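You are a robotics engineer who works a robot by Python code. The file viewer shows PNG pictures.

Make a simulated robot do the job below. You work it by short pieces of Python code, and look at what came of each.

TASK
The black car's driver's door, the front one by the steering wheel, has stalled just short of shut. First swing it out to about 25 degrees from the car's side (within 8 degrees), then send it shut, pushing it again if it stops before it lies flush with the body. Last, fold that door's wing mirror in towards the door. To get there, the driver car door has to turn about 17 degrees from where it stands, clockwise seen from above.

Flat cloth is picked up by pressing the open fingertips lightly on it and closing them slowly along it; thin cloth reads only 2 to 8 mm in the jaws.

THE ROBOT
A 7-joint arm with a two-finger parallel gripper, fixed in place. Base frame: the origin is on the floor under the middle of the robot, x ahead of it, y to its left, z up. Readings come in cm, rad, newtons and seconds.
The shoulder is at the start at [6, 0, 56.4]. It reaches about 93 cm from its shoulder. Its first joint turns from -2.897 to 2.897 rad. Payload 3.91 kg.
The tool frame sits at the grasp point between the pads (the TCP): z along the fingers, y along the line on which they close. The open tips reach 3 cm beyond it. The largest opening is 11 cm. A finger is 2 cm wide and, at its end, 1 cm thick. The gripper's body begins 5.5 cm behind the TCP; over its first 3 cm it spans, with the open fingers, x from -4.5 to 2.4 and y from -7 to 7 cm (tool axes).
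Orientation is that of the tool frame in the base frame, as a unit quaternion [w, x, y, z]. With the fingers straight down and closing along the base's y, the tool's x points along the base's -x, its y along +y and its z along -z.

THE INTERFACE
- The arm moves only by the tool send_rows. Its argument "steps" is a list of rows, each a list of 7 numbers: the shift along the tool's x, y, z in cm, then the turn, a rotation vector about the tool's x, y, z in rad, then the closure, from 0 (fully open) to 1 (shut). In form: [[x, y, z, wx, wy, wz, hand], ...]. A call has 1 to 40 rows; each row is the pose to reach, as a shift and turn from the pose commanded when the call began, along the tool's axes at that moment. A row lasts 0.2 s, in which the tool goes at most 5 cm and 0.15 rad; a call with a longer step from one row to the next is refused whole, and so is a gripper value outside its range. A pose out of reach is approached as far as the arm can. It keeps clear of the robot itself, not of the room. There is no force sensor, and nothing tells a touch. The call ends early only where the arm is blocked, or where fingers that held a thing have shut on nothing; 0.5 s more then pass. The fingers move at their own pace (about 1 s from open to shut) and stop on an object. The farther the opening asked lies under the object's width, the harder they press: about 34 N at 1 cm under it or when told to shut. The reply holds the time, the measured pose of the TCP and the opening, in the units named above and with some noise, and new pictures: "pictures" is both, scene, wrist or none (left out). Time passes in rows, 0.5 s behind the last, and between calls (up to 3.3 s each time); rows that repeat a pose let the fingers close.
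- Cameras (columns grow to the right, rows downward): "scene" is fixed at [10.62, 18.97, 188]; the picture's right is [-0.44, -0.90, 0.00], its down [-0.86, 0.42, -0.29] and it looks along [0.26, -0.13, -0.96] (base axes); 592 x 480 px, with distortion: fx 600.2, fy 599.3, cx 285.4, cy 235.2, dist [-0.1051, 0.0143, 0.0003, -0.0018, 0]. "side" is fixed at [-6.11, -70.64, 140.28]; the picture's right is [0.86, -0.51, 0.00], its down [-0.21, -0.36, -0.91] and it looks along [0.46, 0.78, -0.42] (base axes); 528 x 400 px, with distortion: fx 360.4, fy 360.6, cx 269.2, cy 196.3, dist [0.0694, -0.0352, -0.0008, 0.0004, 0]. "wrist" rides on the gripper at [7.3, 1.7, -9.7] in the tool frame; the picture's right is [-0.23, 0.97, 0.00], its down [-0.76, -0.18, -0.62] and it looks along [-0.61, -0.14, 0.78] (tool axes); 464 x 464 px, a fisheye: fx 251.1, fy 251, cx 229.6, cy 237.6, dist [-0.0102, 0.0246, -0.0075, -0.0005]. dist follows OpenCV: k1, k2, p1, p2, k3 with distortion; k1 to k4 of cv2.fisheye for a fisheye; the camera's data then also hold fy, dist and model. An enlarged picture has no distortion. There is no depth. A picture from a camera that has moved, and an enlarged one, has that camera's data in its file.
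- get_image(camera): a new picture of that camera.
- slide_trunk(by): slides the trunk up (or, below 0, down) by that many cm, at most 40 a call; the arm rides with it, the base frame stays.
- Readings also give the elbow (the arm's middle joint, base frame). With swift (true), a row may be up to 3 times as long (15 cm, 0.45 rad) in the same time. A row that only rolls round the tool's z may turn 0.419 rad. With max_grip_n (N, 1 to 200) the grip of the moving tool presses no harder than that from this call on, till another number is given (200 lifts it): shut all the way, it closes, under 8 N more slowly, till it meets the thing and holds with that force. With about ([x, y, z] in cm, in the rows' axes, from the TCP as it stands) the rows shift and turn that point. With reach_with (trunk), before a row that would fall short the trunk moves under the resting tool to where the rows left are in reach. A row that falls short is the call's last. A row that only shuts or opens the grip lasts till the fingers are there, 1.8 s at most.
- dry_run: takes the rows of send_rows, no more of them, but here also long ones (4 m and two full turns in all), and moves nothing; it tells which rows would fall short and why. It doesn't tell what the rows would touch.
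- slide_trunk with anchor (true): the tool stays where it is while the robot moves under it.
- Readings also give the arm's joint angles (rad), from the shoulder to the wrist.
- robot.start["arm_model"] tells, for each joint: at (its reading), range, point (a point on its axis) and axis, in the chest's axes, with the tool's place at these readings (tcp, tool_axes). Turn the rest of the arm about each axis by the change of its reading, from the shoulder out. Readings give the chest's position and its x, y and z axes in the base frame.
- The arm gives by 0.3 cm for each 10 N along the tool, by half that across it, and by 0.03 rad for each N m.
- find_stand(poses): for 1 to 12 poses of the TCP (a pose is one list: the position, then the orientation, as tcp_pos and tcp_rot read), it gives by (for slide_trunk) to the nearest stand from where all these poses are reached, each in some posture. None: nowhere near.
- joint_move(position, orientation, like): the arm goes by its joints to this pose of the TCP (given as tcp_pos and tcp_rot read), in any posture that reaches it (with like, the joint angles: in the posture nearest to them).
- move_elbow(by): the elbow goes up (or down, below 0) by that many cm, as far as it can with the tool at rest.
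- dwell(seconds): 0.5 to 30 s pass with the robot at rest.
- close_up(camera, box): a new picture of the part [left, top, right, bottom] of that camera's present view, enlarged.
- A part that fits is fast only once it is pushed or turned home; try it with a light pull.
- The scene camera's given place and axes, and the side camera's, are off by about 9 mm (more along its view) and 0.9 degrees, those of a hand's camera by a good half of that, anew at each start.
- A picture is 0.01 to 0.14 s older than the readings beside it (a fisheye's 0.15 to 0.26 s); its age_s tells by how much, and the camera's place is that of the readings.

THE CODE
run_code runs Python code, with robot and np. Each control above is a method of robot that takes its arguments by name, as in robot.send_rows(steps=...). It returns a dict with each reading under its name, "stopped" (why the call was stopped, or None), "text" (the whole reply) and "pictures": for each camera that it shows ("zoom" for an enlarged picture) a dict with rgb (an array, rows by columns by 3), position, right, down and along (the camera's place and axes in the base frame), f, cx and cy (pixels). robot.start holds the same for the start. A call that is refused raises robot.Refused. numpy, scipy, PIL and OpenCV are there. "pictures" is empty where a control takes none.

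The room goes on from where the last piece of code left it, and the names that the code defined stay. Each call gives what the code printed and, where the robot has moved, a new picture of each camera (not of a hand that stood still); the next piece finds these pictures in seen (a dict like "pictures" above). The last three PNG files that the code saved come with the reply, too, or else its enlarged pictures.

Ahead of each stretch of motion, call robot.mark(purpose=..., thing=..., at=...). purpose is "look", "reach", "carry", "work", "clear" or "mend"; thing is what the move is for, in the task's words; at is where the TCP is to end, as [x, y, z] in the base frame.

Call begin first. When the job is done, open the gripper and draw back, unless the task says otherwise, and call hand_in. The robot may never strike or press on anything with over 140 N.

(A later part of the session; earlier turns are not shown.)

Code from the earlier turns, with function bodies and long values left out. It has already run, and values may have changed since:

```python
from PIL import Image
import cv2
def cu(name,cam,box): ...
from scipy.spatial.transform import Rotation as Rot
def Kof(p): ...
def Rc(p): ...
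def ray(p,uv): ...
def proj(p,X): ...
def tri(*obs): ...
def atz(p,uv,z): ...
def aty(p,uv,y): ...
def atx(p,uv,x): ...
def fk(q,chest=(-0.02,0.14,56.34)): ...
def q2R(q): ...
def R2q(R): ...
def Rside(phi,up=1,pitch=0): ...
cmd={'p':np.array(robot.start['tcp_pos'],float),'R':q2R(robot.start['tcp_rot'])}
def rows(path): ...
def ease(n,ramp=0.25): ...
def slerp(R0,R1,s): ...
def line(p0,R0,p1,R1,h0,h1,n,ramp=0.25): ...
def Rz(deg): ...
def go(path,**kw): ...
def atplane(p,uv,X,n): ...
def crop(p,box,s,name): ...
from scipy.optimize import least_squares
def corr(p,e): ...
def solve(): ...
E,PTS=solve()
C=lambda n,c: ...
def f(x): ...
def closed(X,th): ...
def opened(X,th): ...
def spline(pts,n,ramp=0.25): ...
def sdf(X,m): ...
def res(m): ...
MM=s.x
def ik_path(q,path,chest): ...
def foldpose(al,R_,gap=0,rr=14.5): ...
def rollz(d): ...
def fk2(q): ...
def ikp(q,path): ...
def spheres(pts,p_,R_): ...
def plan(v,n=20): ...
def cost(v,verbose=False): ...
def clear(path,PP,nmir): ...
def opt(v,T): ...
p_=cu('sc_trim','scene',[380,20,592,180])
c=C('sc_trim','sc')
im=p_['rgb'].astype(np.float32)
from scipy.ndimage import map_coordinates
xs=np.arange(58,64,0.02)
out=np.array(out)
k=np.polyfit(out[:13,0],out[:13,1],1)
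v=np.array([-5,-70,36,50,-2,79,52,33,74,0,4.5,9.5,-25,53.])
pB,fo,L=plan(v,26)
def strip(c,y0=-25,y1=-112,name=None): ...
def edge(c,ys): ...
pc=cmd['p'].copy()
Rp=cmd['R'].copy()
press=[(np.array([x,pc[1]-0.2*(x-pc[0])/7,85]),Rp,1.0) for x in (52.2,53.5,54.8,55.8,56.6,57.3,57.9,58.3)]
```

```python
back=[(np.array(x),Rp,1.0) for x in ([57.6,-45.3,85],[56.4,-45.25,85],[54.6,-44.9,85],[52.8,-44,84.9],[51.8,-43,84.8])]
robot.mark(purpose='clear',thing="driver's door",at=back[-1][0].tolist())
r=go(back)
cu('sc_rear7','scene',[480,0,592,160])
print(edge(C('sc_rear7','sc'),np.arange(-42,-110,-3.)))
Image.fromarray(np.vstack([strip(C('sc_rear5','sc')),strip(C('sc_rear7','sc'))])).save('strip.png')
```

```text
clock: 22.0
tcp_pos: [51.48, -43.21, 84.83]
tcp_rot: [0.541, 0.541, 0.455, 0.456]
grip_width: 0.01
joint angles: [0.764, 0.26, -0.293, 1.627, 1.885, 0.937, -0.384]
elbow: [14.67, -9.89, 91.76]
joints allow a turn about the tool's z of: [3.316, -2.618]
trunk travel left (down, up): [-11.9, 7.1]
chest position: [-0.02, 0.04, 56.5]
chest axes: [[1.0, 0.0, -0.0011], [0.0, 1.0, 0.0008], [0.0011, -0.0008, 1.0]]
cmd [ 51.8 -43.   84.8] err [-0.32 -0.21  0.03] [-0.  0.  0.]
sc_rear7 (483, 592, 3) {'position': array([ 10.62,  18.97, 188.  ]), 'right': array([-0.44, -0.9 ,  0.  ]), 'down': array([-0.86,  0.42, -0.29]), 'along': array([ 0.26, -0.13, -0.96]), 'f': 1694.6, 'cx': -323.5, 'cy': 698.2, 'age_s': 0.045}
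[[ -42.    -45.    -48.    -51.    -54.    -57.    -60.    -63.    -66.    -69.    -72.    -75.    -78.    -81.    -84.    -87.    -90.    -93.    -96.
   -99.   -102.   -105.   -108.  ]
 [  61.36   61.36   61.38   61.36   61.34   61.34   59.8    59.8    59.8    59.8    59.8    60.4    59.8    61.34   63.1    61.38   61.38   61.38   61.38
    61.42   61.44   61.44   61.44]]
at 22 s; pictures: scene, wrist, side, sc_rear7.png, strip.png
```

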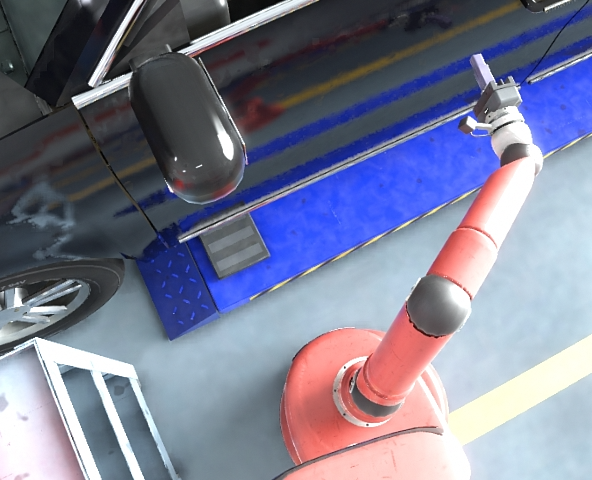

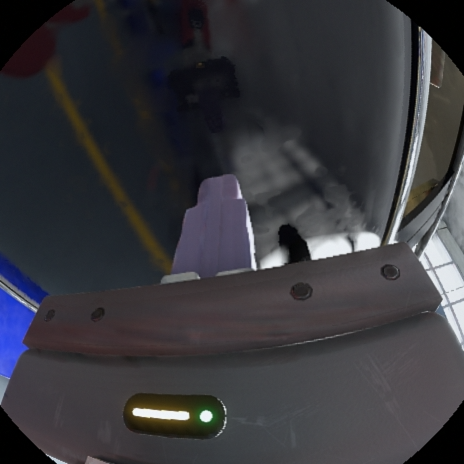

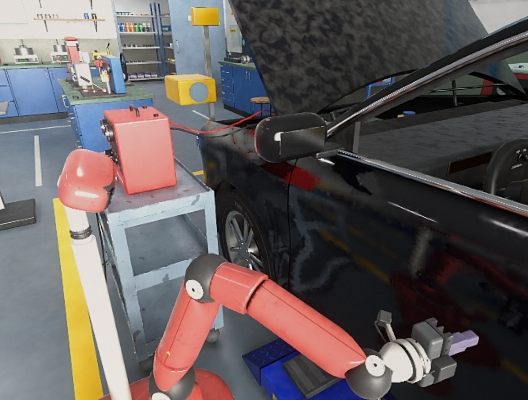

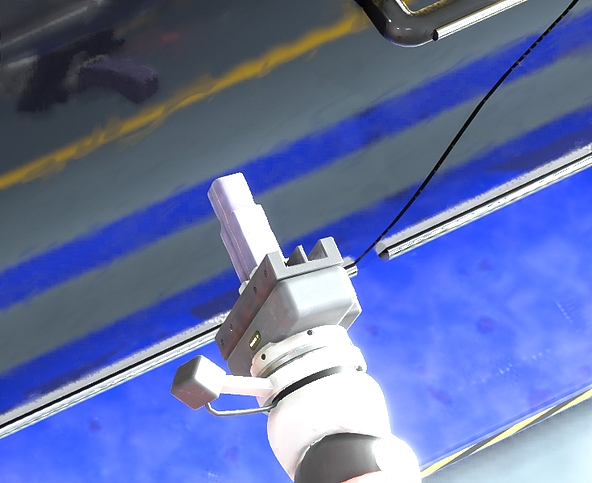

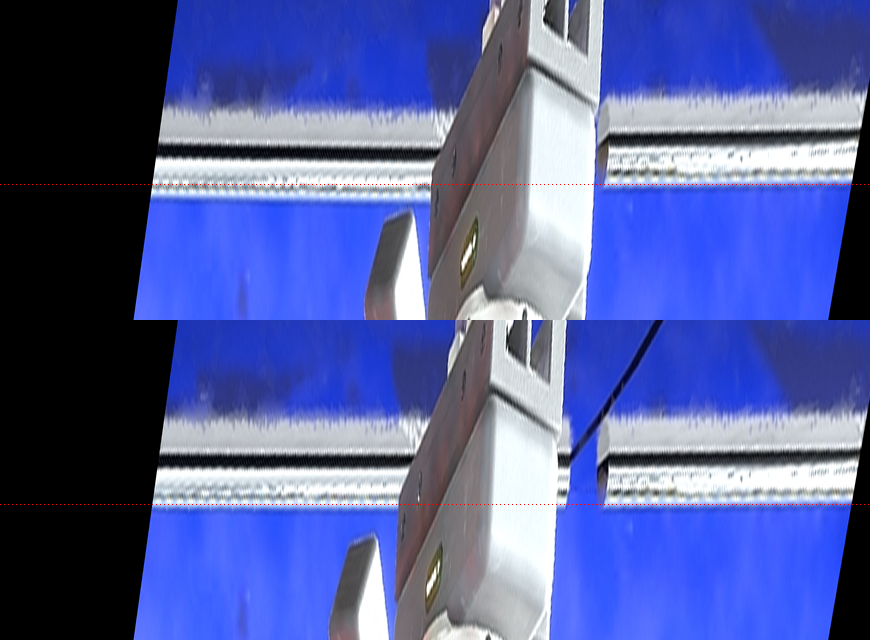

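```python
qn=np.array(r['joint angles'])
v=np.array([-2,-65,39,50,-2,78,53,35,73,0,4.6,9.5,-25,56.]);cost(v,True)
pB,fo,L=plan(v,29)
print(max(np.linalg.norm(a[0]-b[0]) for a,b in zip(pB[:-1],pB[1:])),max(Rot.from_matrix(a[1].T@b[1]).magnitude() for a,b in zip(pB[:-1],pB[1:])))
Q,PP=ikp(qn,pB);print(clear(pB,PP,99)[8:].T)
print(robot.dry_run(steps=rows(pB+fo))['text'])
```

```text
L 93.83210882971092 jl 7.6633075791947975 rot 2.351277461590816 cl [ 7.86  5.9   4.21  5.06 18.04] lim 0.1416491704814269 dq 0.32495818060207937
[[  0.75   0.24  -0.29   1.64   1.85   0.91  -0.38  14.34  -9.36  91.9   51.77 -42.22  84.67]
 [  0.72   0.19  -0.29   1.67   1.73   0.87  -0.33  13.27  -7.94  92.48  51.67 -39.87  84.28]
 [  0.66   0.12  -0.28   1.71   1.52   0.81  -0.22  11.53  -5.83  93.19  51.54 -35.97  83.65]
 [  0.59   0.03  -0.25   1.74   1.2    0.77  -0.02   9.28  -3.48  93.75  51.39 -30.48  82.81]
 [  0.52  -0.04  -0.19   1.75   0.89   0.76   0.2    7.4   -1.76  93.99  51.26 -24.84  82.01]
 [  0.47  -0.09  -0.1    1.76   0.62   0.79   0.41   6.04  -0.56  94.05  51.16 -19.17  81.32]
 [  0.43  -0.12   0.01   1.76   0.42   0.84   0.59   5.14   0.31  94.05  51.07 -13.5   80.76]
 [  0.39  -0.14   0.12   1.75   0.26   0.89   0.74   4.59   0.96  94.02  50.98  -7.8   80.38]
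 [  0.35  -0.15   0.23   1.74   0.14   0.92   0.89   4.3    1.45  93.99  50.85  -2.1   80.25]
 [  0.31  -0.15   0.36   1.73   0.03   0.94   1.05   4.23   1.84  93.97  50.68   3.6   80.45]
 [  0.27  -0.14   0.49   1.7   -0.11   0.96   1.23   4.45   2.18  93.96  50.43   9.26  81.11]
 [  0.24  -0.11   0.64   1.65  -0.29   0.99   1.45   5.18   2.43  93.97  50.06  14.79  82.42]
 [  0.2   -0.05   0.8    1.56  -0.54   1.08   1.69   6.93   2.5   93.96  49.48  20.    84.65]
 [  0.09   0.06   0.95   1.43  -0.86   1.28   1.9   10.42   2.61  93.7   48.66  24.44  88.11]
 [ -0.12   0.2    1.01   1.26  -1.18   1.54   1.98  14.68   4.2   92.78  47.59  27.47  92.79]
 [ -0.35   0.3    0.97   1.08  -1.49   1.75   1.89  17.03   7.32  91.62  46.43  28.75  98.2 ]
 [ -0.54   0.36   0.88   0.91  -1.77   1.85   1.72  17.71  10.42  90.6   45.41  28.51 103.64]
 [ -0.64   0.4    0.8    0.8   -1.96   1.87   1.57  17.81  12.19  89.97  44.87  27.61 107.45]
 [ -0.68   0.41   0.75   0.74  -2.05   1.85   1.49  17.87  12.95  89.66  44.69  26.79 109.67]
 [ -0.69   0.41   0.73   0.72  -2.08   1.84   1.46  17.91  13.13  89.58  44.67  26.46 110.4 ]
 [ -0.54   0.31   0.77   0.88  -1.97   1.81   1.53  16.59   9.47  91.24  44.67  23.46 110.4 ]
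 [ -0.34   0.15   0.78   1.07  -1.79   1.73   1.61  12.68   5.21  93.07  43.53  18.97 110.4 ]
 [ -0.18   0.01   0.72   1.2   -1.61   1.57   1.64   8.51   2.97  93.85  43.76  14.34 110.4 ]
 [ -0.09  -0.07   0.63   1.27  -1.5    1.4    1.65   6.16   2.19  93.99  45.33   9.98 110.4 ]
 [ -0.03  -0.08   0.55   1.28  -1.45   1.28   1.64   6.     1.91  94.01  47.62   6.54 110.4 ]
 [  0.    -0.04   0.5    1.25  -1.44   1.19   1.63   7.51   1.74  93.98  50.65   3.82 110.4 ]]
3.944288416308655 0.14207968109014707
[[10.59  9.91  9.26  8.76  8.38  8.11  7.95  7.91  8.08  8.6   9.69 10.7  11.18 11.4  11.32 11.07 10.8  10.62 10.51 10.47 10.46]
 [ 7.47  7.1   6.86  6.69  6.58  6.51  6.47  6.47  6.53  6.74  7.28  8.46 10.36 12.36 13.95 14.8  14.91 14.99 15.07 15.15 15.19]
 [25.28 22.58 19.92 16.21 12.67  9.44  6.71  4.81  4.13  4.56  6.21  8.3   9.2   8.99  8.91  8.09  5.85  4.33  3.45  2.97  2.79]
 [ 6.15  6.32  6.48  6.63  6.48  6.46  6.63  7.    7.39  7.65  8.    8.47  9.07 10.58 13.12 15.72 17.9  19.51 20.58 21.16 21.34]
 [48.14 47.89 47.56 47.28 46.34 42.44 38.52 34.59 30.7  26.93 23.46 20.58 18.67 17.97 18.42 19.72 21.35 22.88 24.11 24.9  25.18]]
every row is in reach
at 22 s; pictures: scene, wrist, side
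```

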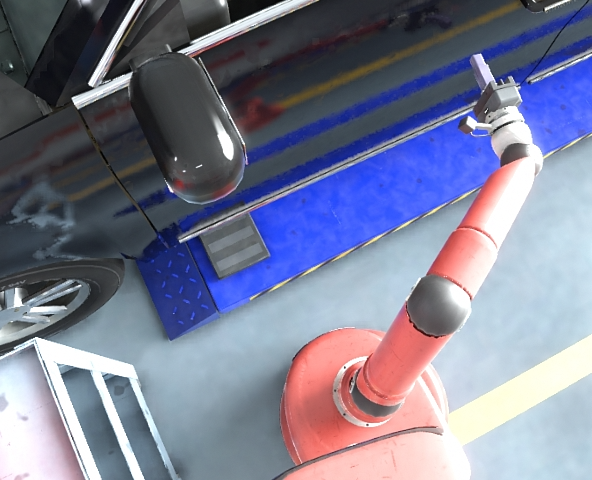

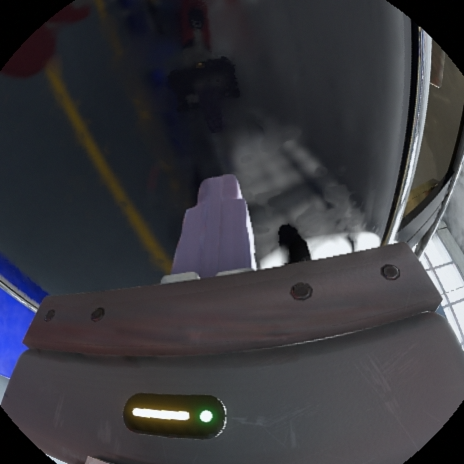

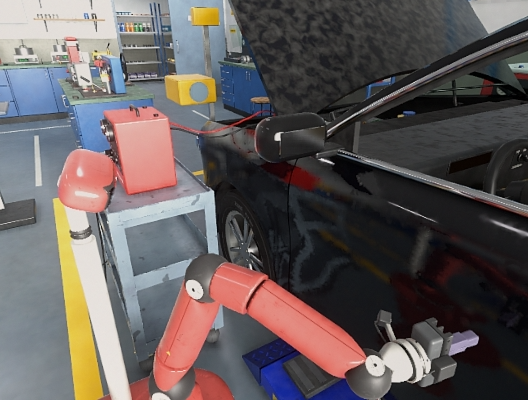

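```python
P7=dict(seen)
robot.mark(purpose='reach',thing="wing mirror",at=pB[-1][0].tolist())
r=go(pB)
cu('sc_m8','scene',[20,25,290,265])
cu('sd_m8','side',[200,85,360,205])
```

```text
clock: 29.0
tcp_pos: [44.47, 26.16, 110.5]
tcp_rot: [0.715, 0.369, 0.587, -0.087]
grip_width: 0.01
joint angles: [-0.682, 0.384, 0.702, 0.752, -2.044, 1.833, 1.48]
elbow: [17.43, 12.45, 89.89]
joints allow a turn about the tool's z of: [1.571, -4.363]
trunk travel left (down, up): [-11.9, 7.1]
chest position: [0.04, 0.02, 56.34]
chest axes: [[1.0, 0.0, -0.0011], [0.0, 1.0, -0.0028], [0.0011, 0.0028, 1.0]]
cmd [ 44.67  26.46 110.4 ] err [-0.2 -0.3  0.1] [ 0. -0.  0.]
sc_m8 (483, 592, 3) {'position': array([ 10.62,  18.97, 188.  ]), 'right': array([-0.44, -0.9 ,  0.  ]), 'down': array([-0.86,  0.42, -0.29]), 'along': array([ 0.26, -0.13, -0.96]), 'f': 1167.4, 'cx': 557.8, 'cy': 423.4, 'age_s': 0.048}
sd_m8 (399, 528, 3) {'position': array([ -6.11, -70.64, 140.28]), 'right': array([ 0.86, -0.51,  0.  ]), 'down': array([-0.21, -0.36, -0.91]), 'along': array([ 0.46,  0.78, -0.42]), 'f': 1193.6, 'cx': 228.6, 'cy': 368.1, 'age_s': 0.027}
at 29 s; pictures: scene, wrist, side, sc_m8.png, sd_m8.png
```

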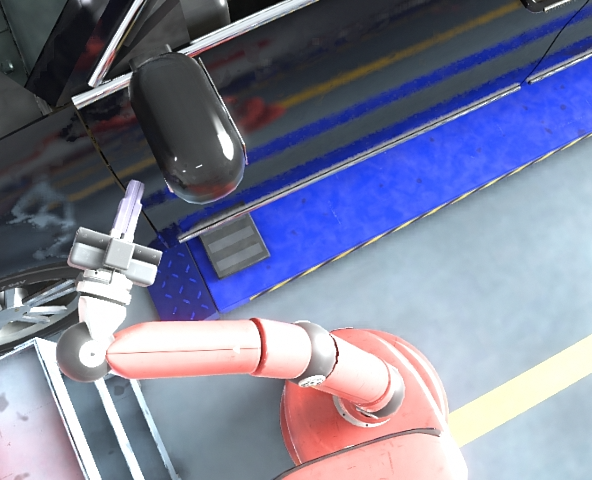

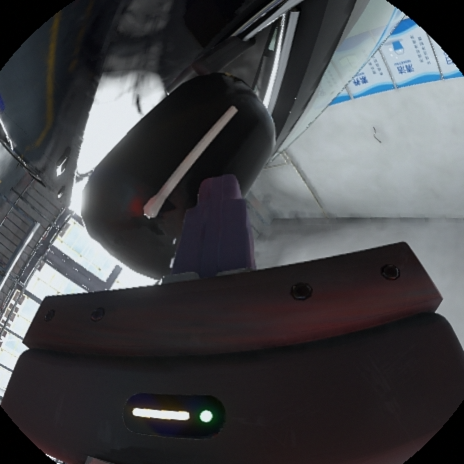

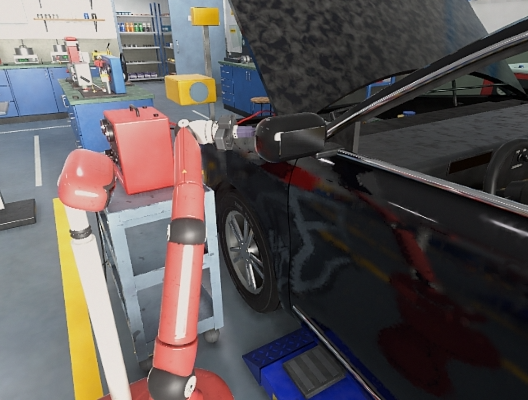

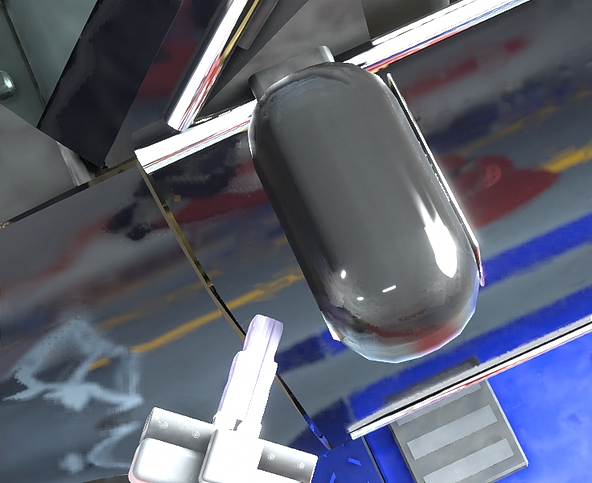

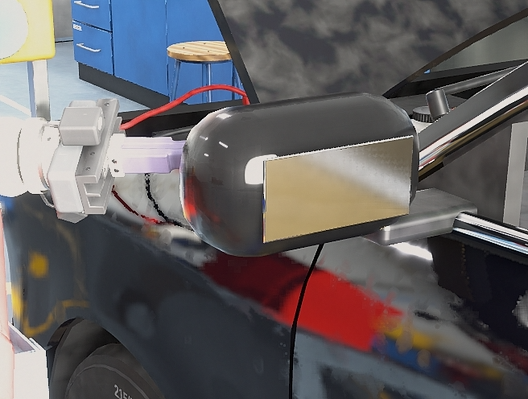

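```python
P8=dict(seen)
wc=corr(P8['wrist'],E['w'])
chk=[]
for uv in [(82,205),(100,162),(150,112),(200,77),(245,85),(274,125),(260,172),(110,252),(150,277)]:
    o,d=ray(wc,uv);chk.append(sdf(o+np.linspace(5,50,901)[:,None]*d,MM).min())
print('outline vs model',np.array(chk))
assert np.abs(chk).max()<1.3
Rm8=cmd['R'].copy()
path=[(foldpose(0,Rm8,g_),Rm8,1.0) for g_ in (2.3,1.2,0.2)]+[(foldpose(al,Rm8),Rm8,1.0) for al in (3,7,12,18,24,30,36,42,48,52.5,55)]
robot.mark(purpose='work',thing="wing mirror",at=path[-1][0].tolist())
r=go(path)
cu('sc_m9','scene',[90,0,330,215])
cu('sd_m9','side',[240,95,400,215])
```

```text
outline vs model [-0.14 -0.09 -0.15 -0.66 -1.05 -0.86 -0.51 -0.31 -0.3 ]
clock: 32.3
tcp_pos: [45.48, 8.92, 110.51]
tcp_rot: [0.716, 0.364, 0.59, -0.081]
grip_width: 0.01
joint angles: [-0.113, -0.105, 0.534, 1.299, -1.461, 1.333, 1.651]
elbow: [5.1, 1.77, 94.2]
joints allow a turn about the tool's z of: [1.222, -4.538]
trunk travel left (down, up): [-11.9, 7.1]
chest position: [-0.02, 0.16, 56.29]
chest axes: [[1.0, 0.0005, 0.0009], [-0.0005, 1.0, -0.0043], [-0.0009, 0.0043, 1.0]]
cmd [ 46.27   8.37 110.4 ] err [-0.79  0.55  0.11] [-0.02  0.    0.  ]
sc_m9 (483, 592, 3) {'position': array([ 10.62,  18.97, 188.  ]), 'right': array([-0.44, -0.9 ,  0.  ]), 'down': array([-0.86,  0.42, -0.29]), 'along': array([ 0.26, -0.13, -0.96]), 'f': 1305.6, 'cx': 464.4, 'cy': 526.6, 'age_s': 0.044}
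sd_m9 (399, 528, 3) {'position': array([ -6.11, -70.64, 140.28]), 'right': array([ 0.86, -0.51,  0.  ]), 'down': array([-0.21, -0.36, -0.91]), 'along': array([ 0.46,  0.78, -0.42]), 'f': 1198.5, 'cx': 96.8, 'cy': 335.9, 'age_s': 0.023}
at 32 s; pictures: scene, wrist, side, sc_m9.png, sd_m9.png
```

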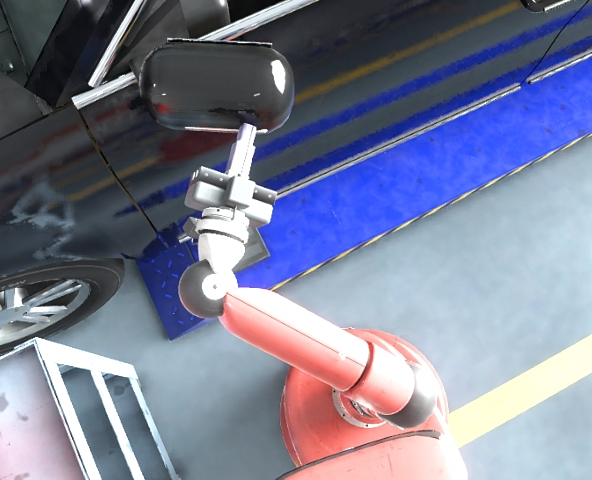

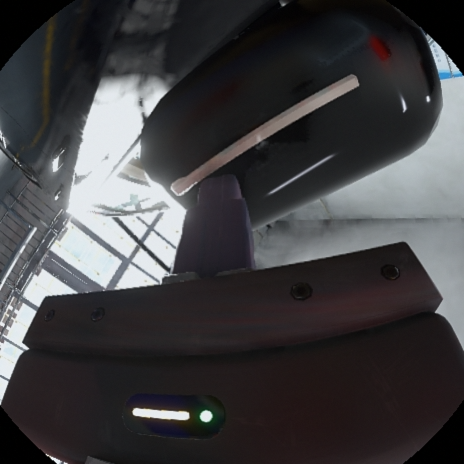

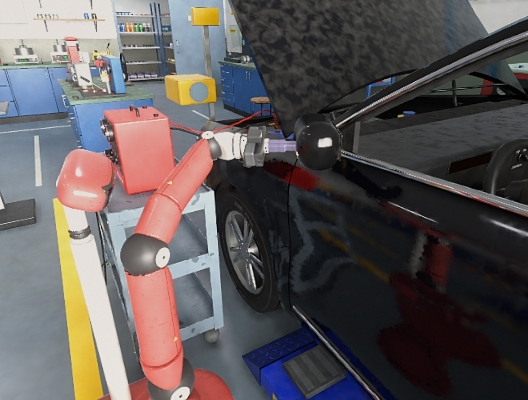

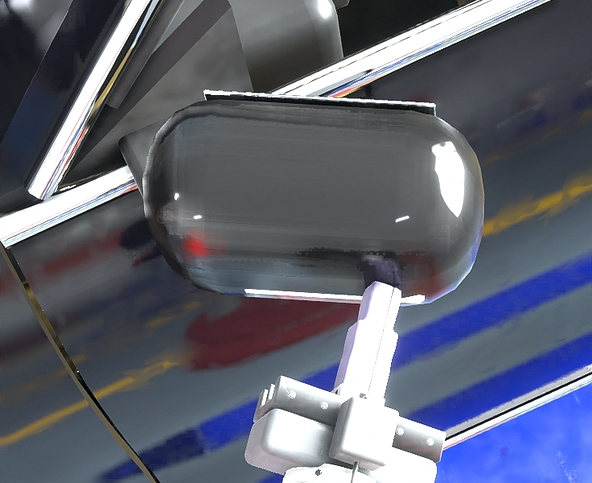

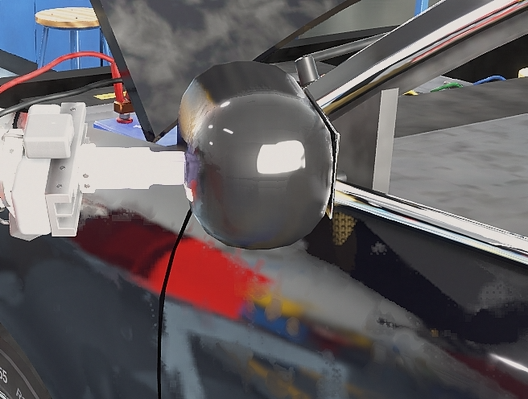

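```python
P9=dict(seen)
g0=[atz(C('sc_mirror5','sc'),uv,114) for uv in [(323,90),(436,318)]]
def mfit(name,uvs):
    g1=[atz(C(name,'sc'),uv,114) for uv in uvs]
    s=least_squares(lambda x:np.concatenate([(np.r_[x[:2],0]+Rz(x[2])@(a-np.r_[x[:2],0])-b)[:2] for a,b in zip(g0,g1)]),[60,15,60]);print(g1,s.x,s.fun);return s.x
m9=mfit('sc_m9',[(204,93),(436,106)])
tip=np.array(r['tcp_pos'])+3*q2R(r['tcp_rot'])[:,2]
PV=np.r_[m9[:2],0];print(tip,Rz(-m9[2])@(tip-PV))
```

```text
[array([ 63.93,  12.39, 114.  ]), array([ 56.42,  -0.7 , 114.  ])] [58.83 15.44 60.76] [ 0.11  0.19 -0.11 -0.19]
[ 47.84   7.07 110.63] [-12.67   5.51 110.63]
at 32 s; pictures: none, as the robot has not moved
```

```python
def arc(das):
    t=cmd['p']+3*Rm8[:,2]
    return [(PV+Rz(a)@(t-PV)-3*Rm8[:,2],Rm8,1.0) for a in das]
path=arc([1.7,3.6,5])
robot.mark(purpose='work',thing="wing mirror",at=path[-1][0].tolist())
r=go(path)
cu('sc_m10','scene',[90,0,330,215])
```

```text
clock: 33.0
tcp_pos: [45.37, 8.99, 110.47]
tcp_rot: [0.714, 0.363, 0.594, -0.077]
grip_width: 0.01
joint angles: [-0.108, -0.105, 0.522, 1.295, -1.44, 1.316, 1.642]
elbow: [5.01, 1.72, 93.77]
joints allow a turn about the tool's z of: [1.222, -4.538]
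trunk travel left (down, up): [-11.9, 7.1]
chest position: [-0.24, 0.43, 56.38]
chest axes: [[1.0, 0.0012, 0.004], [-0.0011, 1.0, -0.0066], [-0.004, 0.0066, 1.0]]
cmd [ 47.09   7.51 110.4 ] err [-1.72  1.48  0.07] [-0.02  0.01  0.01]
sc_m10 (483, 592, 3) {'position': array([ 10.62,  18.97, 188.  ]), 'right': array([-0.44, -0.9 ,  0.  ]), 'down': array([-0.86,  0.42, -0.29]), 'along': array([ 0.26, -0.13, -0.96]), 'f': 1305.6, 'cx': 464.4, 'cy': 526.6, 'age_s': 0.025}
at 33 s; pictures: scene, wrist, side, sc_m10.png
```

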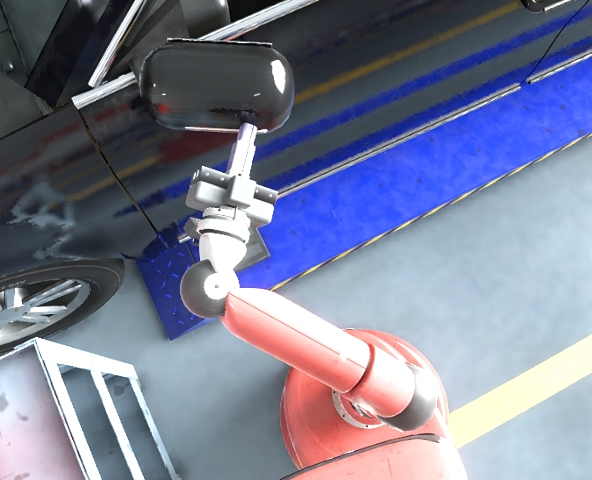

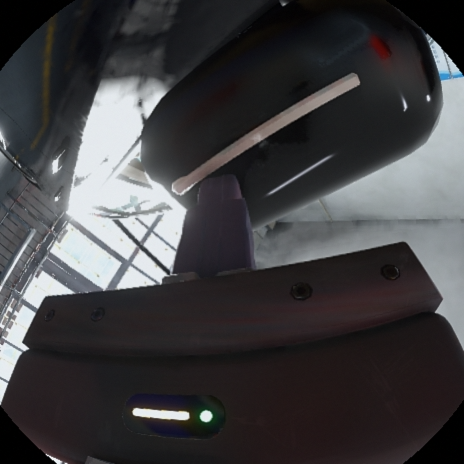

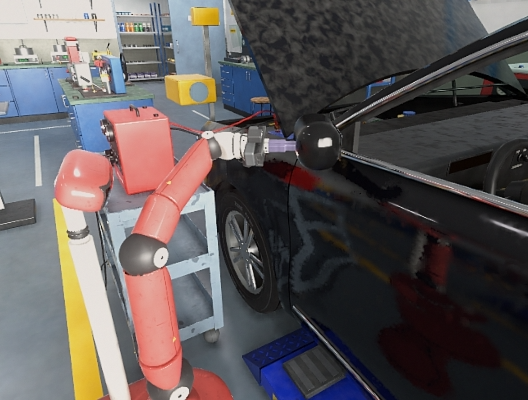

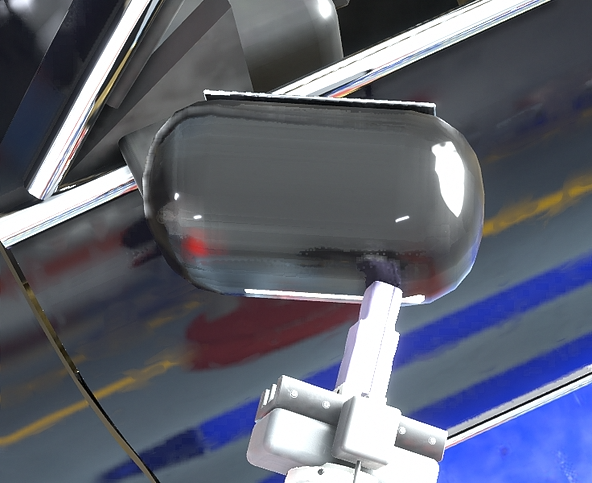

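```python
end=np.array([36.0,16.5,109.5])
path=[(p_,R_,1.0 if i<3 else 0.0) for i,(p_,R_,h) in enumerate(line(cmd['p'],Rm8,end,Rm8,1,1,9,0.3))]
Q,PP=ikp(r['joint angles'],path);cl=clear(path,PP,0).min(0);print(cl,Q[-1])
assert cl.min()>3
robot.mark(purpose='clear',thing="wing mirror",at=end.tolist())
r=go(path)
cu('sc_m11','scene',[90,0,330,215])
cu('sc_rear11','scene',[480,0,592,160])
print(edge(C('sc_rear11','sc'),np.arange(-42,-110,-3.)))
```

```text
[ 7.62  2.83 99.   19.23 31.74] [-0.24 -0.1   0.77  1.31 -1.57  1.69  1.67]
Traceback (most recent call last):
  File "code39", line 5, in <module>
    assert cl.min()>3
           ^^^^^^^^^^
AssertionError
at 33 s; pictures: none, as the robot has not moved
```

```python
for end in ([36,16.5,109.5],[38,19.5,110.4],[37.5,19,112],[39,20,110.4],[36.5,17,113]):
    path=line(cmd['p'],Rm8,end,Rm8,1,1,9,0.3);Q,PP=ikp(r['joint angles'],path);print(end,clear(path,PP,0)[:,1],Q[-1])
```

```text
[36, 16.5, 109.5] [6.26 5.78 5.04 4.36 3.79 3.33 3.01 2.87 2.83] [-0.24 -0.1   0.77  1.31 -1.57  1.69  1.67]
[38, 19.5, 110.4] [6.35 6.13 5.85 5.68 5.65 5.79 6.07 6.31 6.4 ] [-0.35  0.06  0.82  1.16 -1.75  1.81  1.62]
[37.5, 19, 112] [6.34 6.09 5.75 5.52 5.46 5.56 5.83 6.07 6.16] [-0.37  0.07  0.83  1.1  -1.78  1.81  1.56]
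[39, 20, 110.4] [6.38 6.25 6.12 6.12 6.28 6.59 7.02 7.34 7.46] [-0.38  0.1   0.81  1.13 -1.78  1.81  1.61]
[36.5, 17, 113] [6.3  5.91 5.34 4.83 4.46 4.24 4.18 4.24 4.28] [-0.3   0.    0.81  1.12 -1.7   1.76  1.54]
at 33 s; pictures: none, as the robot has not moved
```

```python
end=np.array([38,19.5,110.4])
pp,ss=spline([cmd['p'],(44.6,9.8,110.4),end],9,0.3)
path=[(p_,Rm8,1.0 if i<3 else 0.0) for i,p_ in enumerate(pp)]
robot.mark(purpose='clear',thing="wing mirror",at=end.tolist())
r=go(path)
cu('sc_m11','scene',[90,0,330,215])
cu('sc_rear11','scene',[480,0,592,160])
print(edge(C('sc_rear11','sc'),np.arange(-42,-110,-3.)))
```

```text
clock: 35.4
tcp_pos: [37.57, 19.48, 110.37]
tcp_rot: [0.714, 0.368, 0.589, -0.089]
grip_width: 10.95
joint angles: [-0.33, 0.045, 0.836, 1.168, -1.737, 1.805, 1.614]
elbow: [9.0, 4.03, 93.59]
joints allow a turn about the tool's z of: [1.396, -4.538]
trunk travel left (down, up): [-11.9, 7.1]
chest position: [0.02, 0.05, 56.39]
chest axes: [[1.0, 0.0, -0.0005], [0.0, 1.0, -0.0023], [0.0005, 0.0023, 1.0]]
cmd [ 38.   19.5 110.4] err [-0.43 -0.02 -0.03] [ 0. -0. -0.]
sc_m11 (483, 592, 3) {'position': array([ 10.62,  18.97, 188.  ]), 'right': array([-0.44, -0.9 ,  0.  ]), 'down': array([-0.86,  0.42, -0.29]), 'along': array([ 0.26, -0.13, -0.96]), 'f': 1305.6, 'cx': 464.4, 'cy': 526.6, 'age_s': 0.033}
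sc_rear11 (483, 592, 3) {'position': array([ 10.62,  18.97, 188.  ]), 'right': array([-0.44, -0.9 ,  0.  ]), 'down': array([-0.86,  0.42, -0.29]), 'along': array([ 0.26, -0.13, -0.96]), 'f': 1694.6, 'cx': -323.5, 'cy': 698.2, 'age_s': 0.033}
[[ -42.    -45.    -48.    -51.    -54.    -57.    -60.    -63.    -66.    -69.    -72.    -75.    -78.    -81.    -84.    -87.    -90.    -93.    -96.
   -99.   -102.   -105.   -108.  ]
 [  61.34   61.36   61.36   61.34   61.32   61.32   61.32   61.34   61.36   61.32   61.34   61.32   61.34   61.34   63.14   61.36   61.38   61.38   61.38
    61.4    61.42   61.42   61.42]]
at 35 s; pictures: scene, wrist, side, sc_m11.png, sc_rear11.png
```

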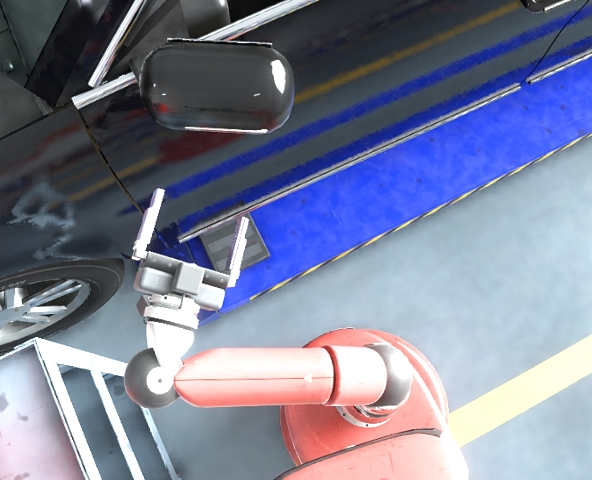

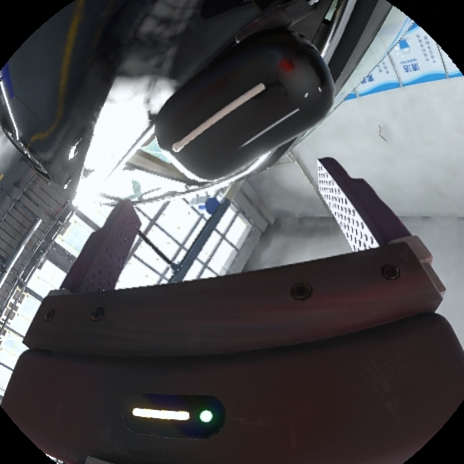

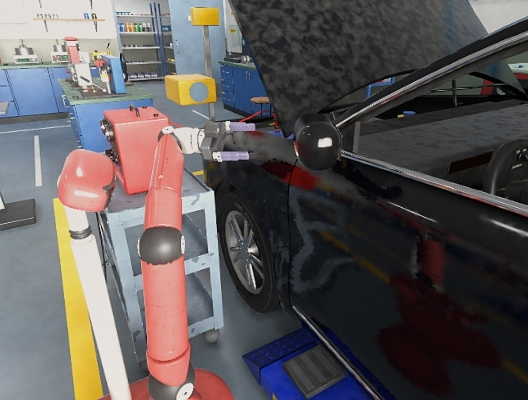

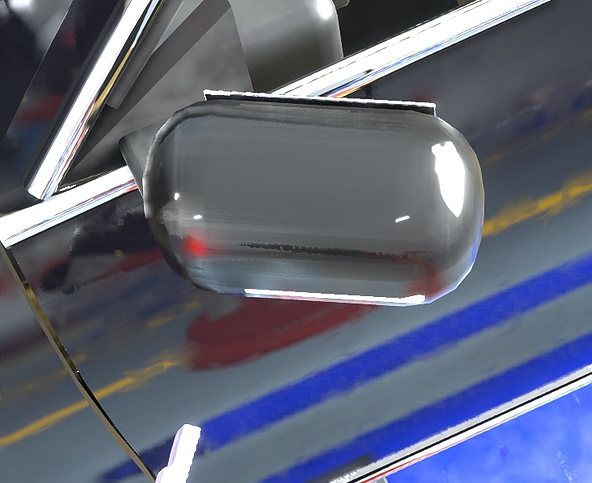

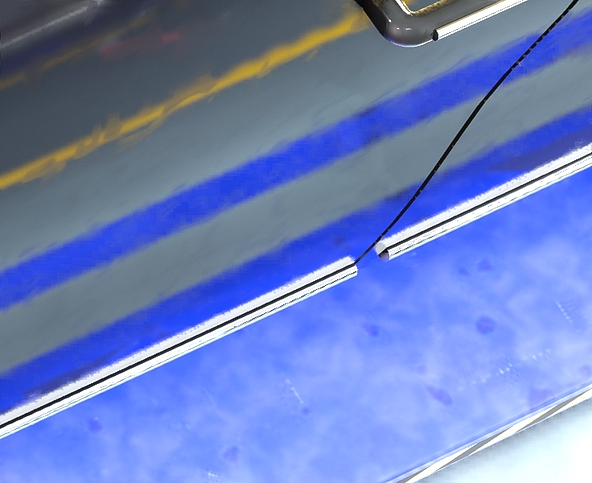

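Request:
hand_in()

```text
Handed in.
```

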